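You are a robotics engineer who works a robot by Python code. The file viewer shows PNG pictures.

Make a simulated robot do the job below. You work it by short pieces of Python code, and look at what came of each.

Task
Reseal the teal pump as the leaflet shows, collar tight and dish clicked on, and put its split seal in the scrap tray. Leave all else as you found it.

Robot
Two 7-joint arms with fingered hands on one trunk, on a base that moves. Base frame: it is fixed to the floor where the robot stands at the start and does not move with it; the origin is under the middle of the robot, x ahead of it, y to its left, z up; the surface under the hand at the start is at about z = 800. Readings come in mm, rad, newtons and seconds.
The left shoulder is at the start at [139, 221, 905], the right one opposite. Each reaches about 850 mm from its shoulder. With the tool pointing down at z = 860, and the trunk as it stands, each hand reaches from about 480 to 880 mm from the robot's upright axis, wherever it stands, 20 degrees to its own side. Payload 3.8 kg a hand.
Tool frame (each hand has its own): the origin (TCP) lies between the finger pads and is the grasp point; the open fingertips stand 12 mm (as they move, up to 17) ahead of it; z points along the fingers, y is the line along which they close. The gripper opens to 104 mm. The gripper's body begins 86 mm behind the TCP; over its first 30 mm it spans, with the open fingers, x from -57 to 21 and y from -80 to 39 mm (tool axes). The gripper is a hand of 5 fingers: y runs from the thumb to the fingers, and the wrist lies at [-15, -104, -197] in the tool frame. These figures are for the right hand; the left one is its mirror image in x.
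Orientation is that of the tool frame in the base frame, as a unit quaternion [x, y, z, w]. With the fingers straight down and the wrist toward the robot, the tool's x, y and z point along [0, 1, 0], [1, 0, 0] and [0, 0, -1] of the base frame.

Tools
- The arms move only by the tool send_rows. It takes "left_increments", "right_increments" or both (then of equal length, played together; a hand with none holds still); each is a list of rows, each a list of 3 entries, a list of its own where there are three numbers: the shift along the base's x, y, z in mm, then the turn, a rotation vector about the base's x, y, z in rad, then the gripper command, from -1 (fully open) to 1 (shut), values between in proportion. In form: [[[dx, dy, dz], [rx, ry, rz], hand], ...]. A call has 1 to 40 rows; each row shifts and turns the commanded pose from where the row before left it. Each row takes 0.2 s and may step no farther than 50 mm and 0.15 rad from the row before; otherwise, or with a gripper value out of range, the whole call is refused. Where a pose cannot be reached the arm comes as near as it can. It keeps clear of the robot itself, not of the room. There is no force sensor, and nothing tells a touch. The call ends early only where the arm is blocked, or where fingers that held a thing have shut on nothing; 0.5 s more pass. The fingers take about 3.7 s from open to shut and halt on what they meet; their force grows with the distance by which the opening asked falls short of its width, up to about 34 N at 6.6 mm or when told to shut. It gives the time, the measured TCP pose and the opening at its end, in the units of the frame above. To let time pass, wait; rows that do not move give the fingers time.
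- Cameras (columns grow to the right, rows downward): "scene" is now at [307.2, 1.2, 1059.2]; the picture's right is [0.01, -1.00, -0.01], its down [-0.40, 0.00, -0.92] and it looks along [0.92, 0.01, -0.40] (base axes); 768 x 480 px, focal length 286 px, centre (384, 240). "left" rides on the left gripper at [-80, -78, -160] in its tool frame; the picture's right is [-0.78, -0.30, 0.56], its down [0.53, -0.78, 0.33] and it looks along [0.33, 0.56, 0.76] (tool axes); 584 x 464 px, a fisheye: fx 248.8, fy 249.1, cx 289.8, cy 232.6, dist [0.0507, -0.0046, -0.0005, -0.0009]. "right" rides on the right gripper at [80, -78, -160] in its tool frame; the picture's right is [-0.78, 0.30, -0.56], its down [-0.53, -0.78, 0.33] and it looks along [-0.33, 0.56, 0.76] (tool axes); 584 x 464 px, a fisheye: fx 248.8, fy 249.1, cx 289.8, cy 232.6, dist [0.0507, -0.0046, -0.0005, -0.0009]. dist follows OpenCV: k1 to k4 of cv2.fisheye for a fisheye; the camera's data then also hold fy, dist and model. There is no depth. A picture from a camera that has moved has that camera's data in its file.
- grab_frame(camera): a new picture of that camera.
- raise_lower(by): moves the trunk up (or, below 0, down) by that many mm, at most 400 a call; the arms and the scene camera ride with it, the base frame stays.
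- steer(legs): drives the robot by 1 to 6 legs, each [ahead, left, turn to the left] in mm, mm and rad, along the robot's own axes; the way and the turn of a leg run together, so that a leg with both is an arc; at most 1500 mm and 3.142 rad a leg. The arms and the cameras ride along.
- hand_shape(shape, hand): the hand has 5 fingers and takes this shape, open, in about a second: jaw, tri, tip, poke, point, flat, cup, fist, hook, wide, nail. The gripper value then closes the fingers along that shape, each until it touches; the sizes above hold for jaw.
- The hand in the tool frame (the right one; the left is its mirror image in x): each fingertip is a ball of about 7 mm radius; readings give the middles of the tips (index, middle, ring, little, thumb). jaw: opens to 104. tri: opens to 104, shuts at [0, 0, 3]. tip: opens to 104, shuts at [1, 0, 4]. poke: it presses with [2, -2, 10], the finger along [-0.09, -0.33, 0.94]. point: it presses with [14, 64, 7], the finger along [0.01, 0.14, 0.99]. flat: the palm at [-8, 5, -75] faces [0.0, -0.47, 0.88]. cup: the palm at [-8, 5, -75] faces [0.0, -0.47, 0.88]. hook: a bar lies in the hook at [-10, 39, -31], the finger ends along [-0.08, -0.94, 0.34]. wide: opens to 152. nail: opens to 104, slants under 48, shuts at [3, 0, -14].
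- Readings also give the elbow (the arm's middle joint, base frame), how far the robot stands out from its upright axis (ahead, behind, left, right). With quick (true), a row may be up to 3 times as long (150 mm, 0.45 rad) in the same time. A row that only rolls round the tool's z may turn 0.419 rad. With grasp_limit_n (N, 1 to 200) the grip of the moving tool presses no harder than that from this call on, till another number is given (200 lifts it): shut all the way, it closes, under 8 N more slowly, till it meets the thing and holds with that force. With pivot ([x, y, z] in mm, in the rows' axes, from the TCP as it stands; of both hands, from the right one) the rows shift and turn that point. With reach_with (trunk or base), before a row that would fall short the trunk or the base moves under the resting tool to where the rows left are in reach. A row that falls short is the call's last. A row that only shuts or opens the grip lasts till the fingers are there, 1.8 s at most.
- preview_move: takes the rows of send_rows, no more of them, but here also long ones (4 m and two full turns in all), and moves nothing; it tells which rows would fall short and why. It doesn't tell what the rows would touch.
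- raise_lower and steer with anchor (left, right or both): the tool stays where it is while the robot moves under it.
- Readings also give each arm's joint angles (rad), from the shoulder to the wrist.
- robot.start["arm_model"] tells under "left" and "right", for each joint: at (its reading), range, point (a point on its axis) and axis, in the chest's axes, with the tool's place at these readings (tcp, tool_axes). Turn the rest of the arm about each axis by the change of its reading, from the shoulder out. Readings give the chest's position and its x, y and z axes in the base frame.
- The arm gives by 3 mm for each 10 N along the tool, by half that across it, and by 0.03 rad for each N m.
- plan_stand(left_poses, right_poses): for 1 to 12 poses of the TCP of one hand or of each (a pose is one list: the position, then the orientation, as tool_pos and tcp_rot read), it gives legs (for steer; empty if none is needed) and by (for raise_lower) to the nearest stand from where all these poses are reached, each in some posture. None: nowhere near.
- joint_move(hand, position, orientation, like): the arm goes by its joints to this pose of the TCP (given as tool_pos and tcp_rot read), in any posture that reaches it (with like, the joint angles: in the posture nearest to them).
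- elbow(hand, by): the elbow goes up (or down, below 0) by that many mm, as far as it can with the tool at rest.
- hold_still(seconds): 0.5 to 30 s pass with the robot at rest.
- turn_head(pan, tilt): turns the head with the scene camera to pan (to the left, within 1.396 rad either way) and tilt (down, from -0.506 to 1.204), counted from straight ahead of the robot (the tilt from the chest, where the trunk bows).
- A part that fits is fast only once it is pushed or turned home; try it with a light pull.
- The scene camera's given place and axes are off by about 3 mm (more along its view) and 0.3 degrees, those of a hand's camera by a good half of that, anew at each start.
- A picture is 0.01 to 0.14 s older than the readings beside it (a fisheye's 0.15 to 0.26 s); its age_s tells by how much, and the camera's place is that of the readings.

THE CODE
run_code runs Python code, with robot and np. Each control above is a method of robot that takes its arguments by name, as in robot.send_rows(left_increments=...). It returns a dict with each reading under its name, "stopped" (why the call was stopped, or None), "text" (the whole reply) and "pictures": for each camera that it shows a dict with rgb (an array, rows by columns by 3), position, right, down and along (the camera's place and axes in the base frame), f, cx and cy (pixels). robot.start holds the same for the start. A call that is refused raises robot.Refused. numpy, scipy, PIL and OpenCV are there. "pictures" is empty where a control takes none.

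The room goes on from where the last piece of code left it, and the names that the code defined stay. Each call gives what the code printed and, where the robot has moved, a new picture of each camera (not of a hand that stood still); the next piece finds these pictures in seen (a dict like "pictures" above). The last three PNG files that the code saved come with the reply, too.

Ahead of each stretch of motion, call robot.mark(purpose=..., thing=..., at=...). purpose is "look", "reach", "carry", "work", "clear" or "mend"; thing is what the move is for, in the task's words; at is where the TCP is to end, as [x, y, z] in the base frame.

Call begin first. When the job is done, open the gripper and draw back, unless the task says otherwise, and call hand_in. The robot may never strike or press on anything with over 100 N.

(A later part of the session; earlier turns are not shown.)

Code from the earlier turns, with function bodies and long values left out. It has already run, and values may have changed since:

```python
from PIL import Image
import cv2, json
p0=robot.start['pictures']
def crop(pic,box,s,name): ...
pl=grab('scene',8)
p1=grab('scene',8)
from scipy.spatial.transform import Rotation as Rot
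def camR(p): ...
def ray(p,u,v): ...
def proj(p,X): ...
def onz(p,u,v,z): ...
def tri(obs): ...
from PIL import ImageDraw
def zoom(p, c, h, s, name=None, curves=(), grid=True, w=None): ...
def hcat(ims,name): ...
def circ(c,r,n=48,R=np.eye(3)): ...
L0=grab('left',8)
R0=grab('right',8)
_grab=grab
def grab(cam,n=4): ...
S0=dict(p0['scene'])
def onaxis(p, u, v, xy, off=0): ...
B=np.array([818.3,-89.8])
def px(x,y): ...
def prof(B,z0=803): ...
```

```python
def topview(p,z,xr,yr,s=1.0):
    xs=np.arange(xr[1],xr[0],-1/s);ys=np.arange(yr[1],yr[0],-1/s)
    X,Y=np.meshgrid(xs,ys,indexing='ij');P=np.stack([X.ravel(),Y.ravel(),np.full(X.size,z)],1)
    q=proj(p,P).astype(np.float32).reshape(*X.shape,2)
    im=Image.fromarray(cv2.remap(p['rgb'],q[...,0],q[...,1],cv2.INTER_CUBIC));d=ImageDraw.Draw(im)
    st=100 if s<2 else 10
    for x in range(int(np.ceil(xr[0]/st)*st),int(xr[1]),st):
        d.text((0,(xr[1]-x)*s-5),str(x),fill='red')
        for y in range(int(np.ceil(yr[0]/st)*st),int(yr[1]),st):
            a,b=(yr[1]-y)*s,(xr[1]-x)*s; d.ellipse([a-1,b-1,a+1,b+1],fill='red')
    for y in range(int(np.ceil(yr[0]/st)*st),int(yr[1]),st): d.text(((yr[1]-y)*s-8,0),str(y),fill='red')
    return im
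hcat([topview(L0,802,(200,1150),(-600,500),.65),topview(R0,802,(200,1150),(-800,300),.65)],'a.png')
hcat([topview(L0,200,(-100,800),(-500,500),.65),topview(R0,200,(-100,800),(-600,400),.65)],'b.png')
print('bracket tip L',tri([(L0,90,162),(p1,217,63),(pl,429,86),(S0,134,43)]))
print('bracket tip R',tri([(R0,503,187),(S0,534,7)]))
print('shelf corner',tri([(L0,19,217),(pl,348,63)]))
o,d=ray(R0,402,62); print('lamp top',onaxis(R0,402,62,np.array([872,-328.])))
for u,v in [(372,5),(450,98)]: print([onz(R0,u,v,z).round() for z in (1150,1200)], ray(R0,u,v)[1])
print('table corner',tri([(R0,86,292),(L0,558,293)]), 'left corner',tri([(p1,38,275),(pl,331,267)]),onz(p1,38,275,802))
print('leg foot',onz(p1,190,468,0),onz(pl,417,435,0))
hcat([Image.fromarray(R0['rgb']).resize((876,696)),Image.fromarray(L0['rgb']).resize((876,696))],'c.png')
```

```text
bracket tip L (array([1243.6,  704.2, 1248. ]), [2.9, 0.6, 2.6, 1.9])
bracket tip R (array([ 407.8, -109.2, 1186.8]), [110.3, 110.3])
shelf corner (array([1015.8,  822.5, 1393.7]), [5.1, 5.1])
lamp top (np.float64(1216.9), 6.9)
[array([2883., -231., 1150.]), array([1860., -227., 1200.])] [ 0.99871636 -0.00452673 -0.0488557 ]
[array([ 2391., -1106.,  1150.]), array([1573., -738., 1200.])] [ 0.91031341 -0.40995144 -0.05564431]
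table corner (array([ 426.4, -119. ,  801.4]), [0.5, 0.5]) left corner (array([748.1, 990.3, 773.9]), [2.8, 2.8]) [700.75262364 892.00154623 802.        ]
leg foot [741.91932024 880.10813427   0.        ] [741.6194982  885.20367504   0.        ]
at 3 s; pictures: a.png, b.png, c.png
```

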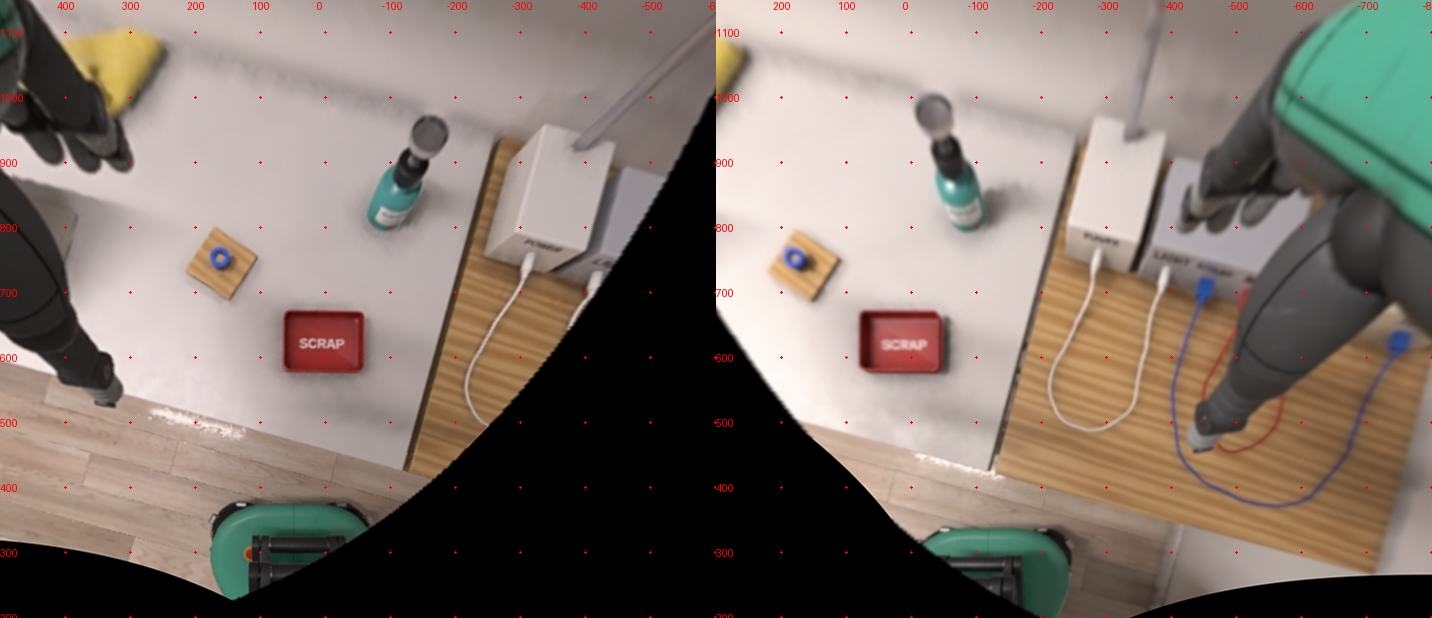

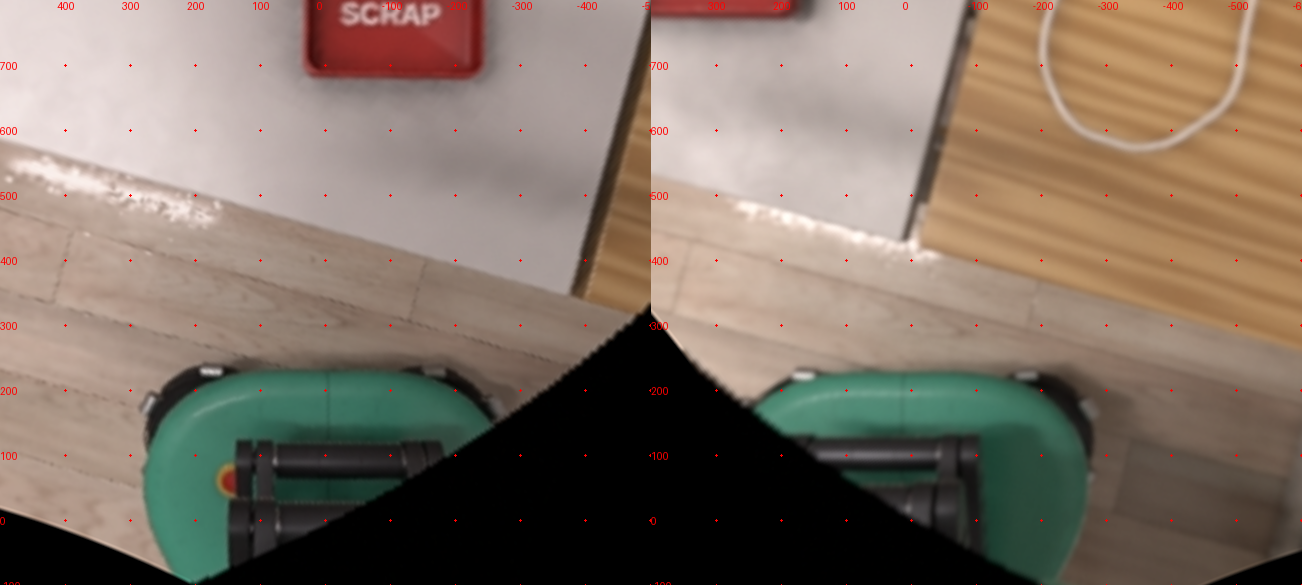

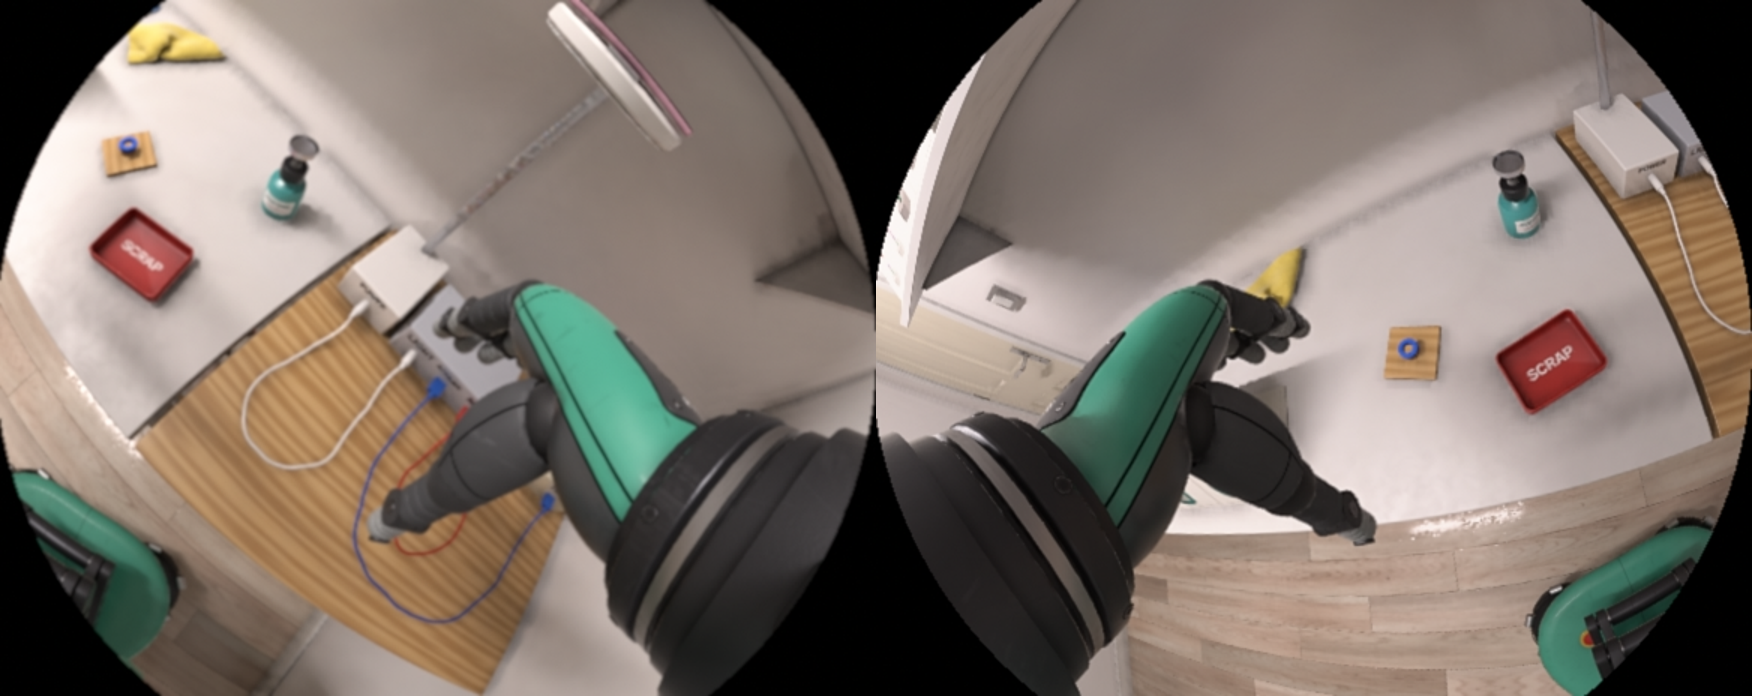

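```python
AM=robot.start['arm_model']
RD=np.array([[0,1,0],[1,0,0],[0,0,-1.]]).T
def Rz(d): return Rot.from_euler('z',d,degrees=True).as_matrix()
def down(yaw): return Rz(yaw)@RD
def side_left(head,tilt):
    h=np.radians(head);t=np.radians(tilt)
    z=np.array([np.cos(h)*np.cos(t),np.sin(h)*np.cos(t),-np.sin(t)]);y=np.array([-np.sin(h),np.cos(h),0]);return np.array([np.cross(y,z),y,z]).T
def fk(h,q):
    m=AM[h];R=np.eye(3);t=np.zeros(3);pts=[];ax=[]
    for i in range(7):
        p=np.array(m['point'][i]);a=np.array(m['axis'][i]);a=a/np.linalg.norm(a)
        pts.append(R@p+t);ax.append(R@a)
        Ri=cv2.Rodrigues(a*(q[i]-m['at'][i]))[0]
        t=t+R@(p-Ri@p);R=R@Ri
    return R@np.array(m['tcp'])+t,R@np.array(m['tool_axes']).T,np.array(pts),np.array(ax)
def ik(h,P,R,q0,ch,it=60):
    cp,cR=ch;Pc=cR.T@(np.array(P)-cp);Rc=cR.T@R;q=np.array(q0,float);rg=np.array(AM[h]['range'])
    for k in range(it):
        p,r,pts,ax=fk(h,q);e=np.r_[(Pc-p)/300,Rot.from_matrix(Rc@r.T).as_rotvec()]
        if np.linalg.norm(e)<5e-4: break
        J=np.vstack([np.cross(ax,p-pts).T/300,ax.T]);free=np.ones(7)
        for _ in range(3):
            Jf=J*free;dq=Jf.T@np.linalg.solve(Jf@Jf.T+1e-3*np.eye(6),e)
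            bad=((q<=rg[:,0]+1e-6)&(dq<0))|((q>=rg[:,1]-1e-6)&(dq>0))
            if not bad.any():break
            free[bad]=0
        q=np.clip(q+dq*min(1,.3/max(1e-9,abs(dq).max())),rg[:,0],rg[:,1])
    return q,np.linalg.norm(e)*300,cp+cR@pts[3],cp+cR@pts[5]
def chest_at(x,y,hd,dz=0):
    return np.array([x,y,0])+Rz(hd)@np.array([102.6,0,923.9+dz]),Rz(hd)@np.array(robot.start['chest axes']).T
def track(h,poses,q,ch,n=8):
    out=[]
    p,r,_,_=fk(h,q);P0=ch[0]+ch[1]@p;R0_=ch[1]@r
    for P,R in poses:
        rv=Rot.from_matrix(R@R0_.T).as_rotvec();em=0
        for s in np.linspace(0,1,n+1)[1:]:
            q,e,el,wr=ik(h,P0+(np.array(P)-P0)*s,Rot.from_rotvec(rv*s).as_matrix()@R0_,q,ch);em=max(em,e)
        P0,R0_=np.array(P,float),R;out.append((q.round(2),round(em,1),el.round(),wr.round()))
    return out
np.set_printoptions(suppress=True,linewidth=170)
for st in [(125,-35,-15),(150,40,-15),(110,-60,0)]:
    ch=chest_at(*st);print('stand',st)
    ys=[0,-40,0,40,80,120,150]
    for y,o in zip(ys,track('right',[([818,-90,888],down(y)) for y in ys],robot.start['right_joint angles'],ch)):print(' R',y,*o)
    ps=[([818,-90,845],side_left(-60,25)),([818,-90,845],side_left(-80,25)),([818,-90,845],side_left(-100,25)),([818,-90,890],down(-45)),([620,5,830],down(-45)),([741,160,823],down(-45))]
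    for o in track('left',ps,robot.start['left_joint angles'],ch):print(' L',*o)
```

```text
stand (125, -35, -15)
 R 0 [-0.82  2.57  1.71  1.48  1.26 -1.38  1.2 ] 259.3 [ 391. -474. 1024.] [ 666. -303. 1083.]
 R -40 [-0.81  2.57  1.71  1.48  1.28 -1.81  2.02] 350.1 [ 389. -474. 1027.] [ 664. -304. 1090.]
 R 0 [-0.82  2.57  1.71  1.48  1.26 -1.38  1.21] 339.1 [ 391. -474. 1024.] [ 666. -303. 1083.]
 R 40 [-0.85  2.57  1.71  1.36  1.56 -1.08  0.34] 251.6 [ 395. -476. 1013.] [ 689. -340. 1076.]
 R 80 [-0.87  2.57  1.71  1.18  1.97 -1.11 -0.5 ] 271.1 [ 400. -477. 1001.] [ 713. -396. 1067.]
 R 120 [-0.88  2.57  1.71  1.05  2.21 -1.35 -1.16] 330.7 [ 403. -478.  995.] [ 723. -438. 1063.]
 R 150 [-0.88  2.57  1.71  1.01  2.24 -1.57 -1.56] 378.1 [ 403. -478.  995.] [ 723. -451. 1066.]
 L [ 1.72  1.03 -1.19  2.17  0.4  -1.12  2.48] 0.1 [538. 328. 860.] [635.  18. 915.]
 L [ 1.76  1.16 -1.22  2.05  0.79 -0.63  2.06] 0.0 [516. 355. 875.] [683.  74. 915.]
 L [ 1.82  1.13 -1.27  1.8   1.8  -0.48  0.98] 0.0 [523. 349. 880.] [747. 110. 915.]
 L [ 2.27  0.72 -1.36  1.48  1.54 -1.32  0.27] 0.0 [583. 248. 965.] [ 755.   -6. 1087.]
 L [ 2.24  1.37 -1.3   2.42  1.6  -1.29  0.59] 0.0 [469. 392. 930.] [ 557.   89. 1027.]
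 L [ 2.17  1.57 -1.35  1.97  1.77 -1.24 -0.1 ] 0.0 [418. 418. 916.] [ 678.  244. 1020.]
stand (150, 40, -15)
 R 0 [-0.82  2.57  1.72  1.5   1.3  -1.38  1.01] 154.9 [ 415. -399. 1025.] [ 687. -223. 1084.]
 R -40 [-0.81  2.57  1.72  1.5   1.25 -1.8   1.8 ] 245.5 [ 414. -399. 1027.] [ 685. -223. 1089.]
 R 0 [-0.82  2.57  1.72  1.5   1.3  -1.38  1.01] 232.8 [ 415. -399. 1025.] [ 687. -223. 1084.]
 R 40 [-0.84  2.57  1.72  1.35  1.67 -1.14  0.14] 147.5 [ 420. -401. 1014.] [ 714. -266. 1080.]
 R 80 [-0.87  2.57  1.72  1.14  2.07 -1.24 -0.69] 183.6 [ 425. -402. 1002.] [ 739. -332. 1072.]
 R 120 [-0.88  2.57  1.72  1.01  2.24 -1.51 -1.3 ] 252.3 [ 428. -403.  995.] [ 748. -375. 1068.]
 R 150 [-0.87  2.57  1.72  0.98  2.24 -1.73 -1.68] 302.2 [ 428. -403.  995.] [ 748. -385. 1070.]
 L [ 1.8   0.79 -1.28  2.12  0.32 -1.3   2.56] 0.1 [602. 341. 857.] [635.  18. 915.]
 L [ 1.81  0.95 -1.28  2.06  0.59 -0.8   2.26] 0.0 [580. 383. 868.] [683.  74. 915.]
 L [ 1.95  0.99 -1.43  1.85  1.39 -0.42  1.45] 0.0 [577. 391. 892.] [747. 110. 915.]
 L [ 2.38  0.55 -1.51  1.45  1.57 -1.24  0.42] 0.1 [614. 277. 994.] [ 755.   -6. 1087.]
 L [ 2.44  1.08 -1.49  2.41  1.52 -1.28  0.88] 0.0 [549. 414. 970.] [ 557.   89. 1027.]
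 L [ 2.35  1.47 -1.53  2.12  1.68 -1.21  0.16] 0.0 [469. 481. 925.] [ 678.  244. 1020.]
stand (110, -60, 0)
 R 0 [-0.56  2.57  1.33  1.47  1.49 -1.26  1.12] 93.8 [ 495. -415.  990.] [ 709. -183. 1082.]
 R -40 [-0.56  2.57  1.33  1.45  1.47 -1.67  1.86] 182.6 [ 495. -415.  990.] [ 715. -188. 1082.]
 R 0 [-0.56  2.57  1.33  1.47  1.49 -1.26  1.12] 170.8 [ 495. -415.  990.] [ 709. -183. 1082.]
 R 40 [-0.6   2.57  1.33  1.34  1.88 -1.01  0.19] 85.3 [ 496. -415.  985.] [ 740. -216. 1080.]
 R 80 [-0.66  2.57  1.33  1.14  2.34 -1.14 -0.72] 96.9 [ 499. -415.  975.] [ 782. -274. 1068.]
 R 120 [-0.71  2.57  1.33  1.01  2.53 -1.43 -1.35] 161.8 [ 501. -415.  968.] [ 802. -314. 1055.]
 R 150 [-0.72  2.57  1.33  0.98  2.53 -1.65 -1.74] 211.3 [ 501. -415.  967.] [ 806. -323. 1052.]
 L [ 1.76  0.62 -1.22  1.89  0.41 -1.02  2.33] 0.1 [494. 307. 842.] [635.  18. 915.]
 L [ 1.84  0.72 -1.29  1.75  0.92 -0.59  1.85] 0.0 [483. 331. 864.] [683.  74. 915.]
 L [ 1.83  0.64 -1.23  1.46  1.86 -0.6   0.79] 0.0 [494. 314. 860.] [747. 110. 915.]
 L [ 2.3   0.26 -1.4   1.07  1.63 -1.25  0.06] 0.0 [527. 208. 981.] [ 755.   -6. 1087.]
 L [ 2.25  0.96 -1.39  2.18  1.57 -1.21  0.5 ] 0.0 [433. 385. 950.] [ 557.   89. 1027.]
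 L [ 2.16  1.09 -1.38  1.71  1.76 -1.21 -0.16] 0.0 [406. 407. 929.] [ 678.  244. 1020.]
at 3 s; pictures: none, as the robot has not moved
```

```python
for st in [(125,-35,-15),(150,40,-15),(125,0,-5)]:
    ch=chest_at(*st);print('stand',st)
    q,e,el,wr=ik('right',[818,-90,980],down(20),[2.3,.6,-1.4,1.3,1.5,-1.4,.5],ch,200);print(q.round(2),e,el,wr)
    ys=[0,-40,-70,-40,0,40,80,120,150,180]
    for y,o in zip(ys,track('right',[([818,-90,888],down(y)) for y in ys],q,ch)):print(' R',y,*o)
    for y in (0,30,60):print('  up',y,*track('right',[([818,-90,1020],down(y))],q,ch)[0])
    q0=np.array(robot.start['right_joint angles'])
    for s in np.linspace(0,1,6):
        p,r,pts,_=fk('right',q0+(q-q0)*s);print('   path',(ch[0]+ch[1]@p).round(),(ch[0]+ch[1]@pts[3]).round(),(ch[0]+ch[1]@pts[5]).round())
def quat(R): return Rot.from_matrix(R).as_quat().round(5).tolist()
print(robot.plan_stand(left_poses=[[818,-90,845]+quat(side_left(-80,25))],right_poses=[[818,-90,888]+quat(down(y)) for y in (0,60,120)]+[[818,-90,1020]+quat(down(30))])['text'])
```

```text
stand (125, -35, -15)
[ 2.48 -0.15 -1.33  0.63  1.55 -1.39  0.23] 0.01547330558544477 [ 465.5763859  -281.79217993 1032.34063074] [ 725.03403316 -139.84828764 1177.22330612]
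 R 0 [ 2.39 -0.03 -1.51  1.01  1.37 -1.34  0.82] 0.0 [ 475. -317. 1005.] [ 714. -105. 1085.]
 R -40 [ 2.45 -0.36 -1.62  0.59  1.3  -1.64  1.32] 0.1 [ 469. -222. 1008.] [ 728.  -34. 1085.]
 R -70 [ 2.37 -0.4  -1.43  0.51  1.05 -1.92  1.74] 42.1 [ 467. -209. 1005.] [ 734.  -32. 1080.]
 R -40 [ 2.43 -0.36 -1.56  0.59  1.24 -1.66  1.31] 36.4 [ 470. -222. 1004.] [ 728.  -34. 1085.]
 R 0 [ 2.36 -0.04 -1.45  1.01  1.32 -1.37  0.81] 0.0 [ 477. -317.  998.] [ 714. -105. 1085.]
 R 40 [ 2.25 -0.   -1.27  0.87  1.57 -1.28 -0.06] 0.0 [ 483. -329.  972.] [ 748. -169. 1085.]
 R 80 [ 2.25 -0.24 -1.05  0.33  1.74 -1.57 -1.  ] 23.4 [ 473. -223.  995.] [ 792. -199. 1075.]
 R 120 [ 2.2  -0.26 -0.81  0.33  1.54 -1.94 -1.54] 86.7 [ 474. -227.  997.] [ 794. -202. 1069.]
 R 150 [ 2.21 -0.29 -0.81  0.33  1.41 -2.01 -1.99] 125.2 [ 472. -218.  998.] [ 791. -184. 1072.]
 R 180 [ 2.39 -0.4  -1.41  0.13  1.92 -2.01 -2.61] 157.7 [ 479. -255.  995.] [ 773. -147. 1097.]
  up 0 [ 2.64 -0.4  -1.44  0.21  1.55 -1.47  0.39] 2.7 [ 442. -203. 1052.] [ 711. -106. 1216.]
  up 30 [ 2.6  -0.39 -1.19  0.08  1.61 -1.46 -0.21] 11.1 [ 457. -252. 1046.] [ 726. -158. 1210.]
  up 60 [ 2.54 -0.33 -1.05  0.1   1.72 -1.58 -0.71] 41.2 [ 466. -271. 1031.] [ 743. -194. 1192.]
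   path [ 530. -455. 1110.] [ 169. -496. 1107.] [ 425. -442. 1307.]
   path [ 479. -647. 1057.] [ 127. -558.  981.] [ 323. -685. 1213.]
   path [ 567. -673.  924.] [ 204. -575.  870.] [ 404. -776. 1038.]
   path [ 733. -515.  881.] [ 346. -534.  854.] [ 614. -673.  985.]
   path [ 820. -276.  925.] [ 455. -429.  933.] [ 751. -424. 1077.]
   path [818. -90. 980.] [ 466. -282. 1032.] [ 725. -140. 1177.]
stand (150, 40, -15)
[ 2.44  0.17 -1.32  1.    1.56 -1.42  0.29] 0.09014283671585442 [ 478.89696147 -297.45511004 1025.29831027] [ 724.96971882 -139.85112872 1177.17387694]
 R 0 [ 2.37  0.25 -1.48  1.3   1.36 -1.37  0.83] 0.0 [ 480. -321. 1000.] [ 714. -105. 1085.]
 R -40 [ 2.45  0.02 -1.59  1.09  1.28 -1.69  1.44] 0.0 [ 493. -255. 1019.] [ 728.  -34. 1085.]
 R -70 [ 2.44 -0.28 -1.65  0.61  1.29 -1.91  1.69] 0.0 [ 498. -168. 1009.] [ 768.    3. 1085.]
 R -40 [ 2.45  0.02 -1.59  1.09  1.29 -1.68  1.44] 0.0 [ 492. -255. 1020.] [ 728.  -34. 1085.]
 R 0 [ 2.37  0.25 -1.49  1.3   1.36 -1.36  0.83] 0.0 [ 480. -321. 1001.] [ 714. -105. 1085.]
 R 40 [ 2.25  0.27 -1.32  1.15  1.66 -1.28 -0.05] 0.0 [ 485. -331.  970.] [ 748. -169. 1085.]
 R 80 [ 2.25 -0.03 -1.18  0.5   1.9  -1.62 -1.01] 0.1 [ 508. -247.  976.] [ 815. -196. 1085.]
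 R 120 [ 2.34 -0.27 -1.03  0.03  1.76 -2.01 -1.77] 53.7 [ 510. -217.  978.] [ 821. -185. 1081.]
 R 150 [ 2.36 -0.33 -1.32  0.03  1.95 -2.01 -2.23] 101.4 [ 507. -203.  989.] [ 816. -151. 1090.]
 R 180 [ 2.42 -0.4  -1.63  0.03  2.06 -2.01 -2.79] 149.1 [ 500. -180. 1005.] [ 803. -101. 1109.]
  up 0 [ 2.57  0.05 -1.39  0.86  1.48 -1.52  0.58] 0.0 [ 472. -261. 1057.] [ 714. -105. 1217.]
  up 30 [ 2.5   0.06 -1.25  0.74  1.65 -1.48 -0.01] 0.1 [ 480. -266. 1042.] [ 735. -155. 1217.]
  up 60 [ 2.57 -0.24 -1.12  0.03  1.8  -1.67 -0.82] 12.7 [ 485. -221. 1043.] [ 767. -189. 1210.]
   path [ 555. -380. 1110.] [ 194. -421. 1107.] [ 450. -367. 1307.]
   path [ 505. -547. 1063.] [ 147. -477.  997.] [ 359. -575. 1230.]
   path [ 567. -579.  953.] [ 202. -502.  894.] [ 412. -665. 1089.]
   path [ 706. -462.  909.] [ 324. -483.  865.] [ 581. -598. 1035.]
   path [ 800. -263.  939.] [ 437. -412.  924.] [ 716. -395. 1098.]
   path [818. -90. 980.] [ 479. -297. 1025.] [ 725. -140. 1177.]
stand (125, 0, -5)
[ 2.45  0.32 -1.35  1.09  1.52 -1.45  0.38] 0.011167476274036138 [ 497.4243442  -320.49978157 1022.28192327] [ 725.0395721  -139.83189615 1177.22651109]
 R 0 [ 2.37  0.39 -1.49  1.36  1.32 -1.42  0.9 ] 0.0 [ 500. -340.  996.] [ 714. -105. 1085.]
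 R -40 [ 2.43  0.16 -1.6   1.14  1.25 -1.75  1.5 ] 0.0 [ 512. -273. 1015.] [ 728.  -34. 1085.]
 R -70 [ 2.42 -0.11 -1.65  0.7   1.25 -1.97  1.77] 0.0 [ 515. -193. 1008.] [ 768.    3. 1085.]
 R -40 [ 2.43  0.16 -1.6   1.14  1.25 -1.75  1.5 ] 0.0 [ 512. -273. 1015.] [ 728.  -34. 1085.]
 R 0 [ 2.37  0.39 -1.5   1.36  1.32 -1.42  0.9 ] 0.0 [ 500. -340.  997.] [ 714. -105. 1085.]
 R 40 [ 2.25  0.44 -1.34  1.24  1.62 -1.28  0.05] 0.0 [ 502. -355.  968.] [ 748. -169. 1085.]
 R 80 [ 2.22  0.22 -1.2   0.73  1.9  -1.56 -0.87] 0.0 [ 524. -293.  965.] [ 815. -195. 1085.]
 R 120 [ 2.31 -0.11 -1.09  0.12  1.82 -2.01 -1.69] 43.1 [ 528. -240.  974.] [ 834. -183. 1083.]
 R 150 [ 2.34 -0.16 -1.36  0.12  2.01 -2.01 -2.13] 91.7 [ 525. -228.  986.] [ 829. -151. 1089.]
 R 180 [ 2.41 -0.25 -1.89  0.12  2.39 -2.01 -2.67] 142.8 [ 515. -201. 1011.] [ 814.  -97. 1101.]
  up 0 [ 2.57  0.2  -1.41  0.95  1.43 -1.57  0.67] 0.0 [ 491. -284. 1054.] [ 714. -105. 1217.]
  up 30 [ 2.49  0.24 -1.28  0.87  1.61 -1.5   0.1 ] 0.1 [ 497. -296. 1038.] [ 735. -155. 1217.]
  up 60 [ 2.51  0.01 -1.17  0.33  1.78 -1.64 -0.65] 0.1 [ 500. -231. 1047.] [ 779. -188. 1217.]
   path [ 597. -343. 1110.] [ 249. -446. 1107.] [ 491. -349. 1307.]
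   path [ 574. -512. 1066.] [ 209. -506. 1005.] [ 437. -557. 1237.]
   path [ 630. -543.  960.] [ 258. -525.  907.] [ 493. -641. 1107.]
   path [ 740. -428.  909.] [ 365. -497.  874.] [ 634. -566. 1050.]
   path [ 809. -244.  932.] [ 464. -425.  924.] [ 736. -371. 1101.]
   path [818. -90. 980.] [ 497. -320. 1022.] [ 725. -140. 1177.]
legs: [[225.0, 150.0, 0.0], [0.0, 0.0, 0.262]]
by: 0.0
at 3 s; pictures: scene
```

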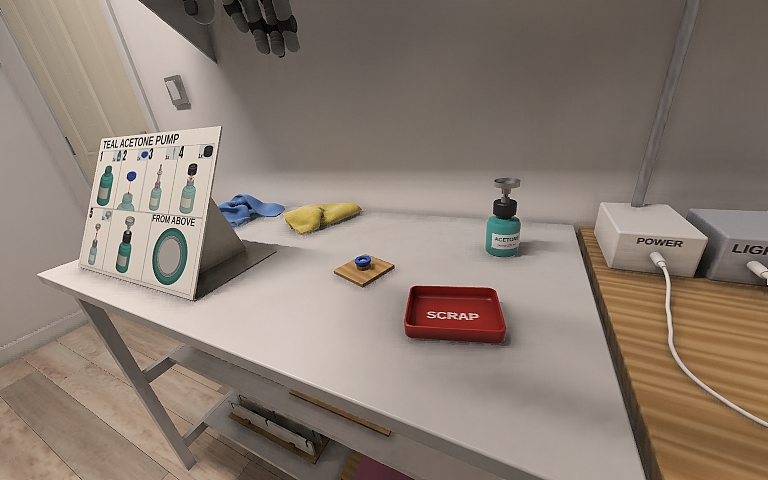

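```python
last=r
def chest(r=None):
    r=r or last; return np.array(r['chest position'],float),np.array(r['chest axes']).T
def pose(h,r=None):
    r=r or last; return np.array(r[h+'_tool_pos'],float),Rot.from_quat(r[h+'_tcp_rot']).as_matrix()
def tips(h,r=None):
    r=r or last;P,R=pose(h,r);return P+np.array(r[h+'_fingertips'])@R.T
def show(r,hs=('left','right')):
    global last; last=r
    print('t',r['time'],'stopped:',r['stopped'],'| chest',r['chest position'],'base',r['robot x, y, heading'])
    for h in hs:
        P,R=pose(h);print(h,P,'z',R[:,2].round(3),'yaw',round(np.degrees(np.arctan2(R[1,1],R[0,1])),1),'w',r[h+'_gripper_width'],r[h+'_shape'],'q',r[h+'_joint angles'],'elbow',r[h+'_elbow']);print('   tips',np.array(r[h+'_fingertips']).tolist())
    extra=[l for l in r['text'].split('\n') if l.split(':')[0] not in robot.start]
    if extra: print(extra)
ch=chest()
T=[650,-75,1010]
q,e,el,wr=ik('right',T,down(35),[2.4,.4,-1.3,1.1,1.5,-1.4,.2],ch,200);print(q.round(2),e,el,wr)
q0=np.array(last['right_joint angles'])
for s in np.linspace(0,1,9):
    p,_,pts,_=fk('right',q0+(q-q0)*s);print('   path',(ch[0]+ch[1]@p).round(),(ch[0]+ch[1]@pts[3]).round(),(ch[0]+ch[1]@pts[5]).round())
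robot.mark(purpose="reach",thing="dish of the teal pump",at=T)
try:
    show(robot.joint_move(hand='right',position=T,orientation=quat(down(35)),like=q.tolist()))
except robot.Refused as ex: print('refused',ex)
```

```text
Traceback (most recent call last):
  File "code10", line 16, in <module>
    ch=chest()
  File "code10", line 4, in chest
    r=r or last; return np.array(r['chest position'],float),np.array(r['chest axes']).T
                                 ~^^^^^^^^^^^^^^^^^^
IndexError: only integers, slices (`:`), ellipsis (`...`), numpy.newaxis (`None`) and integer or boolean arrays are valid indices
at 3 s; pictures: none, as the robot has not moved
```

```python
last=robot.start
ch=chest()
T=[650,-75,1010]
q,e,el,wr=ik('right',T,down(35),[2.4,.4,-1.3,1.1,1.5,-1.4,.2],ch,200);print(q.round(2),e,el,wr)
q0=np.array(last['right_joint angles'])
for s in np.linspace(0,1,9):
    p,_,pts,_=fk('right',q0+(q-q0)*s);print('   path',(ch[0]+ch[1]@p).round(),(ch[0]+ch[1]@pts[3]).round(),(ch[0]+ch[1]@pts[5]).round())
robot.mark(purpose="reach",thing="dish of the teal pump",at=T)
try:
    show(robot.joint_move(hand='right',position=T,orientation=quat(down(35)),like=q.tolist()))
except robot.Refused as ex: print('refused',ex)
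```

```text
[ 2.44  0.51 -1.23  1.28  1.62 -1.54  0.24] 0.11022464175532058 [ 383.3314548  -338.70737626 1017.9628265 ] [ 573.04916292 -147.20904855 1207.15426338]
   path [ 501. -301. 1110.] [ 163. -434. 1107.] [ 397. -316. 1307.]
   path [ 486. -408. 1099.] [ 131. -475. 1053.] [ 364. -443. 1283.]
   path [ 486. -474. 1055.] [ 127. -502.  990.] [ 356. -537. 1225.]
   path [ 515. -487. 1000.] [ 155. -513.  933.] [ 387. -583. 1156.]
   path [ 564. -448.  960.] [ 206. -507.  895.] [ 450. -574. 1106.]
   path [ 615. -368.  948.] [ 268. -484.  887.] [ 523. -511. 1094.]
   path [ 648. -266.  961.] [ 327. -446.  909.] [ 578. -408. 1119.]
   path [ 658. -162.  985.] [ 369. -397.  956.] [ 596. -280. 1164.]
   path [ 650.  -75. 1010.] [ 383. -339. 1018.] [ 573. -147. 1207.]
refused it found no way there; nothing moved
at 3 s; pictures: scene
```

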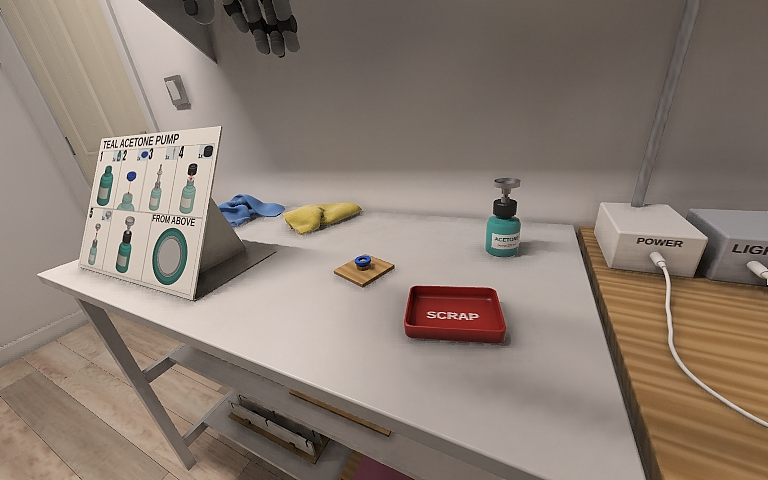

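```python
P0,_=pose('right');res=[]
for T in [(650,-75,970),(650,-130,980),(650,-180,980),(630,-250,990),(600,-350,1000),(680,-150,980)]:
  for yaw in (10,35,55):
    for seed in ([2.4,.4,-1.3,1.1,1.5,-1.4,.2],[1.9,.6,-.6,1.1,1.5,-1.4,.2],[2.8,.4,-1.9,1.1,1.5,-1.4,.2]):
        q,e,el,wr=ik('right',T,down(yaw),seed,ch,200)
        ss=np.linspace(0,1,21);ps=np.array([ch[0]+ch[1]@fk('right',q0+(q-q0)*s)[0] for s in ss])
        d=np.array(T)-P0;tt=np.clip((ps-P0)@d/(d@d),0,1);dev=np.linalg.norm(ps-P0-tt[:,None]*d,axis=1).max()
        dev2=np.linalg.norm(ps-P0-ss[:,None]*d,axis=1).max()
        print(T,yaw,q.round(2),round(e,1),el.round(),'dev',round(dev),round(dev2),'sink',round(T[2]-ps[:,2].min()))
```

```text
(650, -75, 970) 10 [ 2.46  0.54 -1.35  1.47  1.43 -1.56  0.76] 0.1 [ 380. -347. 1017.] dev 224 276 sink 45
(650, -75, 970) 10 [ 2.19  0.44 -0.97  1.47  1.14 -1.78  0.7 ] 0.0 [ 408. -323.  962.] dev 247 298 sink 67
(650, -75, 970) 10 [ 2.75  0.55 -1.76  1.47  1.7  -1.34  0.76] 0.0 [ 345. -348. 1072.] dev 205 254 sink 27
(650, -75, 970) 35 [ 2.37  0.57 -1.25  1.4   1.59 -1.48  0.28] 0.1 [ 383. -356.  998.] dev 220 276 sink 38
(650, -75, 970) 35 [ 2.13  0.45 -0.87  1.41  1.31 -1.69  0.25] 0.1 [ 409. -329.  947.] dev 240 296 sink 58
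(650, -75, 970) 35 [ 2.65  0.6  -1.66  1.4   1.88 -1.27  0.24] 0.0 [ 352. -362. 1050.] dev 203 258 sink 22
(650, -75, 970) 55 [ 2.32  0.54 -1.18  1.27  1.75 -1.5  -0.13] 0.0 [ 391. -347.  988.] dev 223 281 sink 40
(650, -75, 970) 55 [ 2.11  0.41 -0.8   1.27  1.45 -1.7  -0.12] 0.0 [ 413. -319.  943.] dev 243 301 sink 57
(650, -75, 970) 55 [ 2.58  0.58 -1.59  1.27  2.06 -1.31 -0.19] 0.0 [ 365. -356. 1036.] dev 208 263 sink 27
(650, -130, 980) 10 [ 2.46  0.66 -1.33  1.49  1.46 -1.58  0.67] 0.0 [ 363. -378. 1011.] dev 221 261 sink 46
(650, -130, 980) 10 [ 2.18  0.55 -0.92  1.49  1.18 -1.8   0.61] 0.0 [ 395. -354.  958.] dev 242 280 sink 64
(650, -130, 980) 10 [ 2.77  0.67 -1.76  1.49  1.72 -1.36  0.66] 0.0 [ 328. -379. 1065.] dev 205 243 sink 33
(650, -130, 980) 35 [ 2.37  0.68 -1.22  1.4   1.63 -1.51  0.18] 0.0 [ 368. -383.  994.] dev 218 261 sink 40
(650, -130, 980) 35 [ 2.12  0.55 -0.82  1.4   1.35 -1.73  0.16] 0.0 [ 397. -356.  945.] dev 236 279 sink 56
(650, -130, 980) 35 [ 2.67  0.71 -1.67  1.4   1.91 -1.31  0.14] 0.0 [ 336. -388. 1045.] dev 204 246 sink 29
(650, -130, 980) 55 [ 2.33  0.63 -1.16  1.26  1.79 -1.56 -0.22] 0.0 [ 378. -371.  987.] dev 223 268 sink 42
(650, -130, 980) 55 [ 2.11  0.5  -0.76  1.26  1.49 -1.76 -0.21] 0.0 [ 403. -344.  944.] dev 240 286 sink 57
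(650, -130, 980) 55 [ 2.6   0.67 -1.61  1.26  2.09 -1.37 -0.29] 0.0 [ 350. -380. 1034.] dev 210 252 sink 34
(650, -180, 980) 10 [ 2.45  0.77 -1.31  1.51  1.47 -1.58  0.57] 0.1 [ 347. -404. 1002.] dev 223 248 sink 43
(650, -180, 980) 10 [ 2.15  0.66 -0.87  1.51  1.2  -1.8   0.52] 0.0 [ 381. -381.  950.] dev 240 264 sink 57
(650, -180, 980) 10 [ 2.78  0.78 -1.78  1.51  1.73 -1.37  0.57] 0.0 [ 313. -405. 1054.] dev 210 233 sink 35
(650, -180, 980) 35 [ 2.36  0.77 -1.21  1.4   1.66 -1.53  0.09] 0.0 [ 352. -405.  987.] dev 221 249 sink 38
(650, -180, 980) 35 [ 2.1   0.64 -0.77  1.4   1.38 -1.75  0.08] 0.0 [ 384. -379.  940.] dev 236 264 sink 50
(650, -180, 980) 35 [ 2.68  0.8  -1.68  1.4   1.93 -1.34  0.04] 0.1 [ 321. -411. 1036.] dev 209 235 sink 31
(650, -180, 980) 55 [ 2.32  0.72 -1.15  1.24  1.81 -1.6  -0.31] 0.1 [ 365. -392.  982.] dev 227 256 sink 42
(650, -180, 980) 55 [ 2.1   0.58 -0.72  1.24  1.51 -1.79 -0.29] 0.1 [ 392. -366.  941.] dev 242 272 sink 52
(650, -180, 980) 55 [ 2.61  0.76 -1.62  1.24  2.11 -1.42 -0.38] 0.0 [ 337. -400. 1028.] dev 216 242 sink 37
(630, -250, 990) 10 [ 2.45  0.93 -1.27  1.55  1.52 -1.62  0.45] 0.0 [ 316. -439.  991.] dev 218 226 sink 40
(630, -250, 990) 10 [ 2.13  0.81 -0.8   1.55  1.26 -1.83  0.41] 0.0 [ 354. -417.  944.] dev 229 237 sink 48
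(630, -250, 990) 10 [ 2.84  0.94 -1.79  1.55  1.75 -1.41  0.44] 0.1 [ 281. -440. 1039.] dev 210 217 sink 37
(630, -250, 990) 35 [ 2.37  0.92 -1.18  1.41  1.71 -1.6  -0.03] 0.0 [ 324. -436.  980.] dev 217 227 sink 36
(630, -250, 990) 35 [ 2.09  0.78 -0.7   1.41  1.44 -1.81 -0.02] 0.0 [ 359. -412.  937.] dev 229 238 sink 43
(630, -250, 990) 35 [ 2.73  0.95 -1.7   1.41  1.97 -1.41 -0.08] 0.0 [ 292. -441. 1026.] dev 210 219 sink 35
(630, -250, 990) 55 [ 2.34  0.85 -1.12  1.24  1.86 -1.68 -0.4 ] 0.0 [ 340. -422.  979.] dev 226 236 sink 41
(630, -250, 990) 55 [ 2.1   0.71 -0.67  1.24  1.56 -1.88 -0.38] 0.0 [ 371. -397.  940.] dev 238 248 sink 47
(630, -250, 990) 55 [ 2.66  0.89 -1.64  1.24  2.14 -1.51 -0.48] 0.0 [ 310. -429. 1023.] dev 218 226 sink 42
(600, -350, 1000) 10 [ 2.46  1.13 -1.22  1.52  1.57 -1.67  0.24] 0.0 [ 273. -473.  976.] dev 197 201 sink 35
(600, -350, 1000) 10 [ 2.1   1.   -0.69  1.52  1.33 -1.87  0.22] 0.0 [ 312. -456.  937.] dev 199 203 sink 36
(600, -350, 1000) 10 [ 2.91  1.14 -1.81  1.52  1.77 -1.5   0.22] 0.1 [ 241. -474. 1015.] dev 196 202 sink 42
(600, -350, 1000) 35 [ 2.4   1.08 -1.14  1.34  1.76 -1.7  -0.22] 0.0 [ 286. -466.  973.] dev 201 205 sink 34
(600, -350, 1000) 35 [ 2.08  0.94 -0.62  1.34  1.5  -1.89 -0.21] 0.1 [ 324. -447.  936.] dev 207 210 sink 35
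(600, -350, 1000) 35 [ 2.81  1.11 -1.73  1.34  2.   -1.54 -0.27] 0.0 [ 256. -469. 1011.] dev 199 204 sink 42
(600, -350, 1000) 55 [ 2.37  0.99 -1.1   1.15  1.89 -1.82 -0.58] 0.0 [ 308. -450.  977.] dev 212 217 sink 42
(600, -350, 1000) 55 [ 2.12  0.86 -0.61  1.15  1.59 -1.99 -0.55] 0.0 [ 341. -430.  945.] dev 222 226 sink 42
(600, -350, 1000) 55 [ 2.73  1.02 -1.68  1.15  2.16 -1.66 -0.66] 0.0 [ 279. -455. 1015.] dev 206 212 sink 51
(680, -150, 980) 10 [ 2.45  0.64 -1.34  1.36  1.45 -1.55  0.56] 0.0 [ 368. -372. 1010.] dev 239 271 sink 56
(680, -150, 980) 10 [ 2.19  0.54 -0.93  1.36  1.15 -1.75  0.5 ] 0.0 [ 397. -350.  960.] dev 258 291 sink 70
(680, -150, 980) 10 [ 2.73  0.64 -1.77  1.36  1.72 -1.34  0.56] 0.0 [ 338. -373. 1059.] dev 223 252 sink 47
(680, -150, 980) 35 [ 2.37  0.64 -1.23  1.25  1.63 -1.51  0.07] 0.0 [ 374. -373.  995.] dev 238 273 sink 50
(680, -150, 980) 35 [ 2.15  0.53 -0.83  1.25  1.33 -1.7   0.05] 0.0 [ 399. -349.  952.] dev 255 291 sink 63
(680, -150, 980) 35 [ 2.64  0.67 -1.67  1.25  1.92 -1.32  0.03] 0.0 [ 347. -378. 1041.] dev 224 256 sink 44
(680, -150, 980) 55 [ 2.34  0.57 -1.17  1.07  1.78 -1.57 -0.35] 0.0 [ 385. -357.  991.] dev 246 283 sink 55
(680, -150, 980) 55 [ 2.16  0.46 -0.77  1.07  1.46 -1.75 -0.34] 0.0 [ 406. -333.  956.] dev 262 301 sink 65
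(680, -150, 980) 55 [ 2.57  0.61 -1.6   1.07  2.1  -1.41 -0.41] 0.0 [ 362. -364. 1033.] dev 232 265 sink 52
at 3 s; pictures: none, as the robot has not moved
```

```python
done=False
for T in [(620,-60,985),(590,-60,990),(560,-60,990),(540,-100,1000),(540,-200,1000),(540,-300,1000)]:
    q,e,el,wr=ik('right',T,down(35),[2.8,.4,-1.9,1.1,1.5,-1.4,.2],ch,200)
    ss=np.linspace(0,1,21);ps=np.array([ch[0]+ch[1]@fk('right',q0+(q-q0)*s)[0] for s in ss])
    d=np.array(T)-P0;tt=np.clip((ps-P0)@d/(d@d),0,1);dev=np.linalg.norm(ps-P0-tt[:,None]*d,axis=1).max()
    print(T,q.round(2),round(dev),round(T[2]-ps[:,2].min()))
    robot.mark(purpose="reach",thing="dish of the teal pump",at=list(T))
    try:
        show(robot.joint_move(hand='right',position=list(T),orientation=quat(down(35)),like=q.tolist()));break
    except robot.Refused as ex: print('refused',ex)
```

```text
(620, -60, 985) [ 2.7   0.61 -1.65  1.48  1.89 -1.29  0.33] 187 19
refused it found no way there; nothing moved
(590, -60, 990) [ 2.74  0.66 -1.64  1.59  1.9  -1.31  0.39] 173 11
refused it found no way there; nothing moved
(560, -60, 990) [ 2.78  0.71 -1.63  1.71  1.91 -1.32  0.46] 161 1
refused it found no way there; nothing moved
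(540, -100, 1000) [ 2.83  0.84 -1.63  1.77  1.95 -1.36  0.41] 155 3
refused it found no way there; nothing moved
(540, -200, 1000) [ 2.86  1.06 -1.67  1.77  1.99 -1.44  0.19] 170 12
refused it found no way there; nothing moved
(540, -300, 1000) [ 2.9   1.22 -1.71  1.67  2.   -1.54 -0.05] 186 21
refused it found no way there; nothing moved
at 3 s; pictures: scene
```

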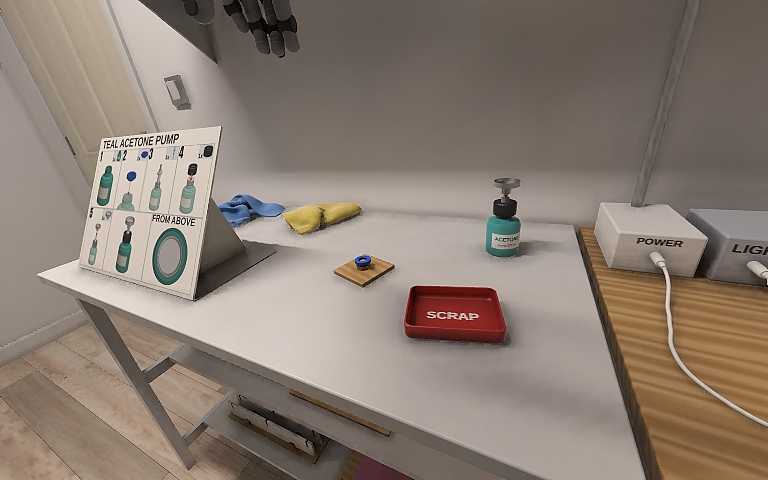

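```python
def prev(h,wps,g=-1):
    P,R=pose(h);rows=[]
    for Q,S in wps:
        rows.append([(np.array(Q)-P).tolist(),Rot.from_matrix(S@R.T).as_rotvec().tolist(),g]);P,R=np.array(Q,float),S
    try: return robot.preview_move(**{h+'_increments':rows})
    except robot.Refused as ex: return {'text':'refused '+str(ex)}
o=prev('right',[((650,-75,1000),down(35))]);print(o.keys(),o['text'])
print(prev('right',[((650,-75,890),down(0)),((650,-75,890),down(-40))])['text'])
print(prev('right',[((520,-400,950),down(10)),((650,-75,1000),down(0))])['text'])
print(prev('right',[((480,-300,900),down(10)),((650,-75,900),down(0))])['text'])
```

```text
dict_keys(['stopped', 'text', 'right hand would fall short', 'right fingertips at the last pose, as now bent (base frame)', 'pictures']) right hand would fall short: row 1 (row 1: joint 2 at its end (1 is at the shoulder); short by 6.0 mm and 0.017 rad; another posture of the arm reaches the last pose; with reach_with the robot looks for a place from which the rows are in reach)
right fingertips at the last pose, as now bent (base frame): [[694.0, -37.0, 998.0], [705.0, -50.0, 997.0], [714.0, -64.0, 1001.0], [721.0, -77.0, 1020.0], [602.0, -109.0, 999.0]]
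right hand would fall short: row 2 (row 2: joint 2 at its end (1 is at the shoulder); short by 1.0 mm and 0.611 rad; another posture of the arm reaches the last pose; with reach_with the robot looks for a place from which the rows are in reach)
right fingertips at the last pose, as now bent (base frame): [[698.0, -108.0, 888.0], [688.0, -121.0, 887.0], [677.0, -134.0, 891.0], [666.0, -144.0, 910.0], [605.0, -37.0, 889.0]]
right hand would fall short: row 2 (row 2: joint 2 at its end (1 is at the shoulder); short by 31.0 mm and 0.017 rad; another posture of the arm reaches the last pose; with reach_with the robot looks for a place from which the rows are in reach)
right fingertips at the last pose, as now bent (base frame): [[708.0, -69.0, 998.0], [709.0, -86.0, 997.0], [709.0, -103.0, 1001.0], [707.0, -118.0, 1020.0], [591.0, -75.0, 999.0]]
every row is in reach
right fingertips at the last pose, as now bent (base frame): [[708.0, -69.0, 898.0], [709.0, -86.0, 897.0], [709.0, -103.0, 901.0], [707.0, -118.0, 920.0], [591.0, -75.0, 899.0]]
at 3 s; pictures: scene
```

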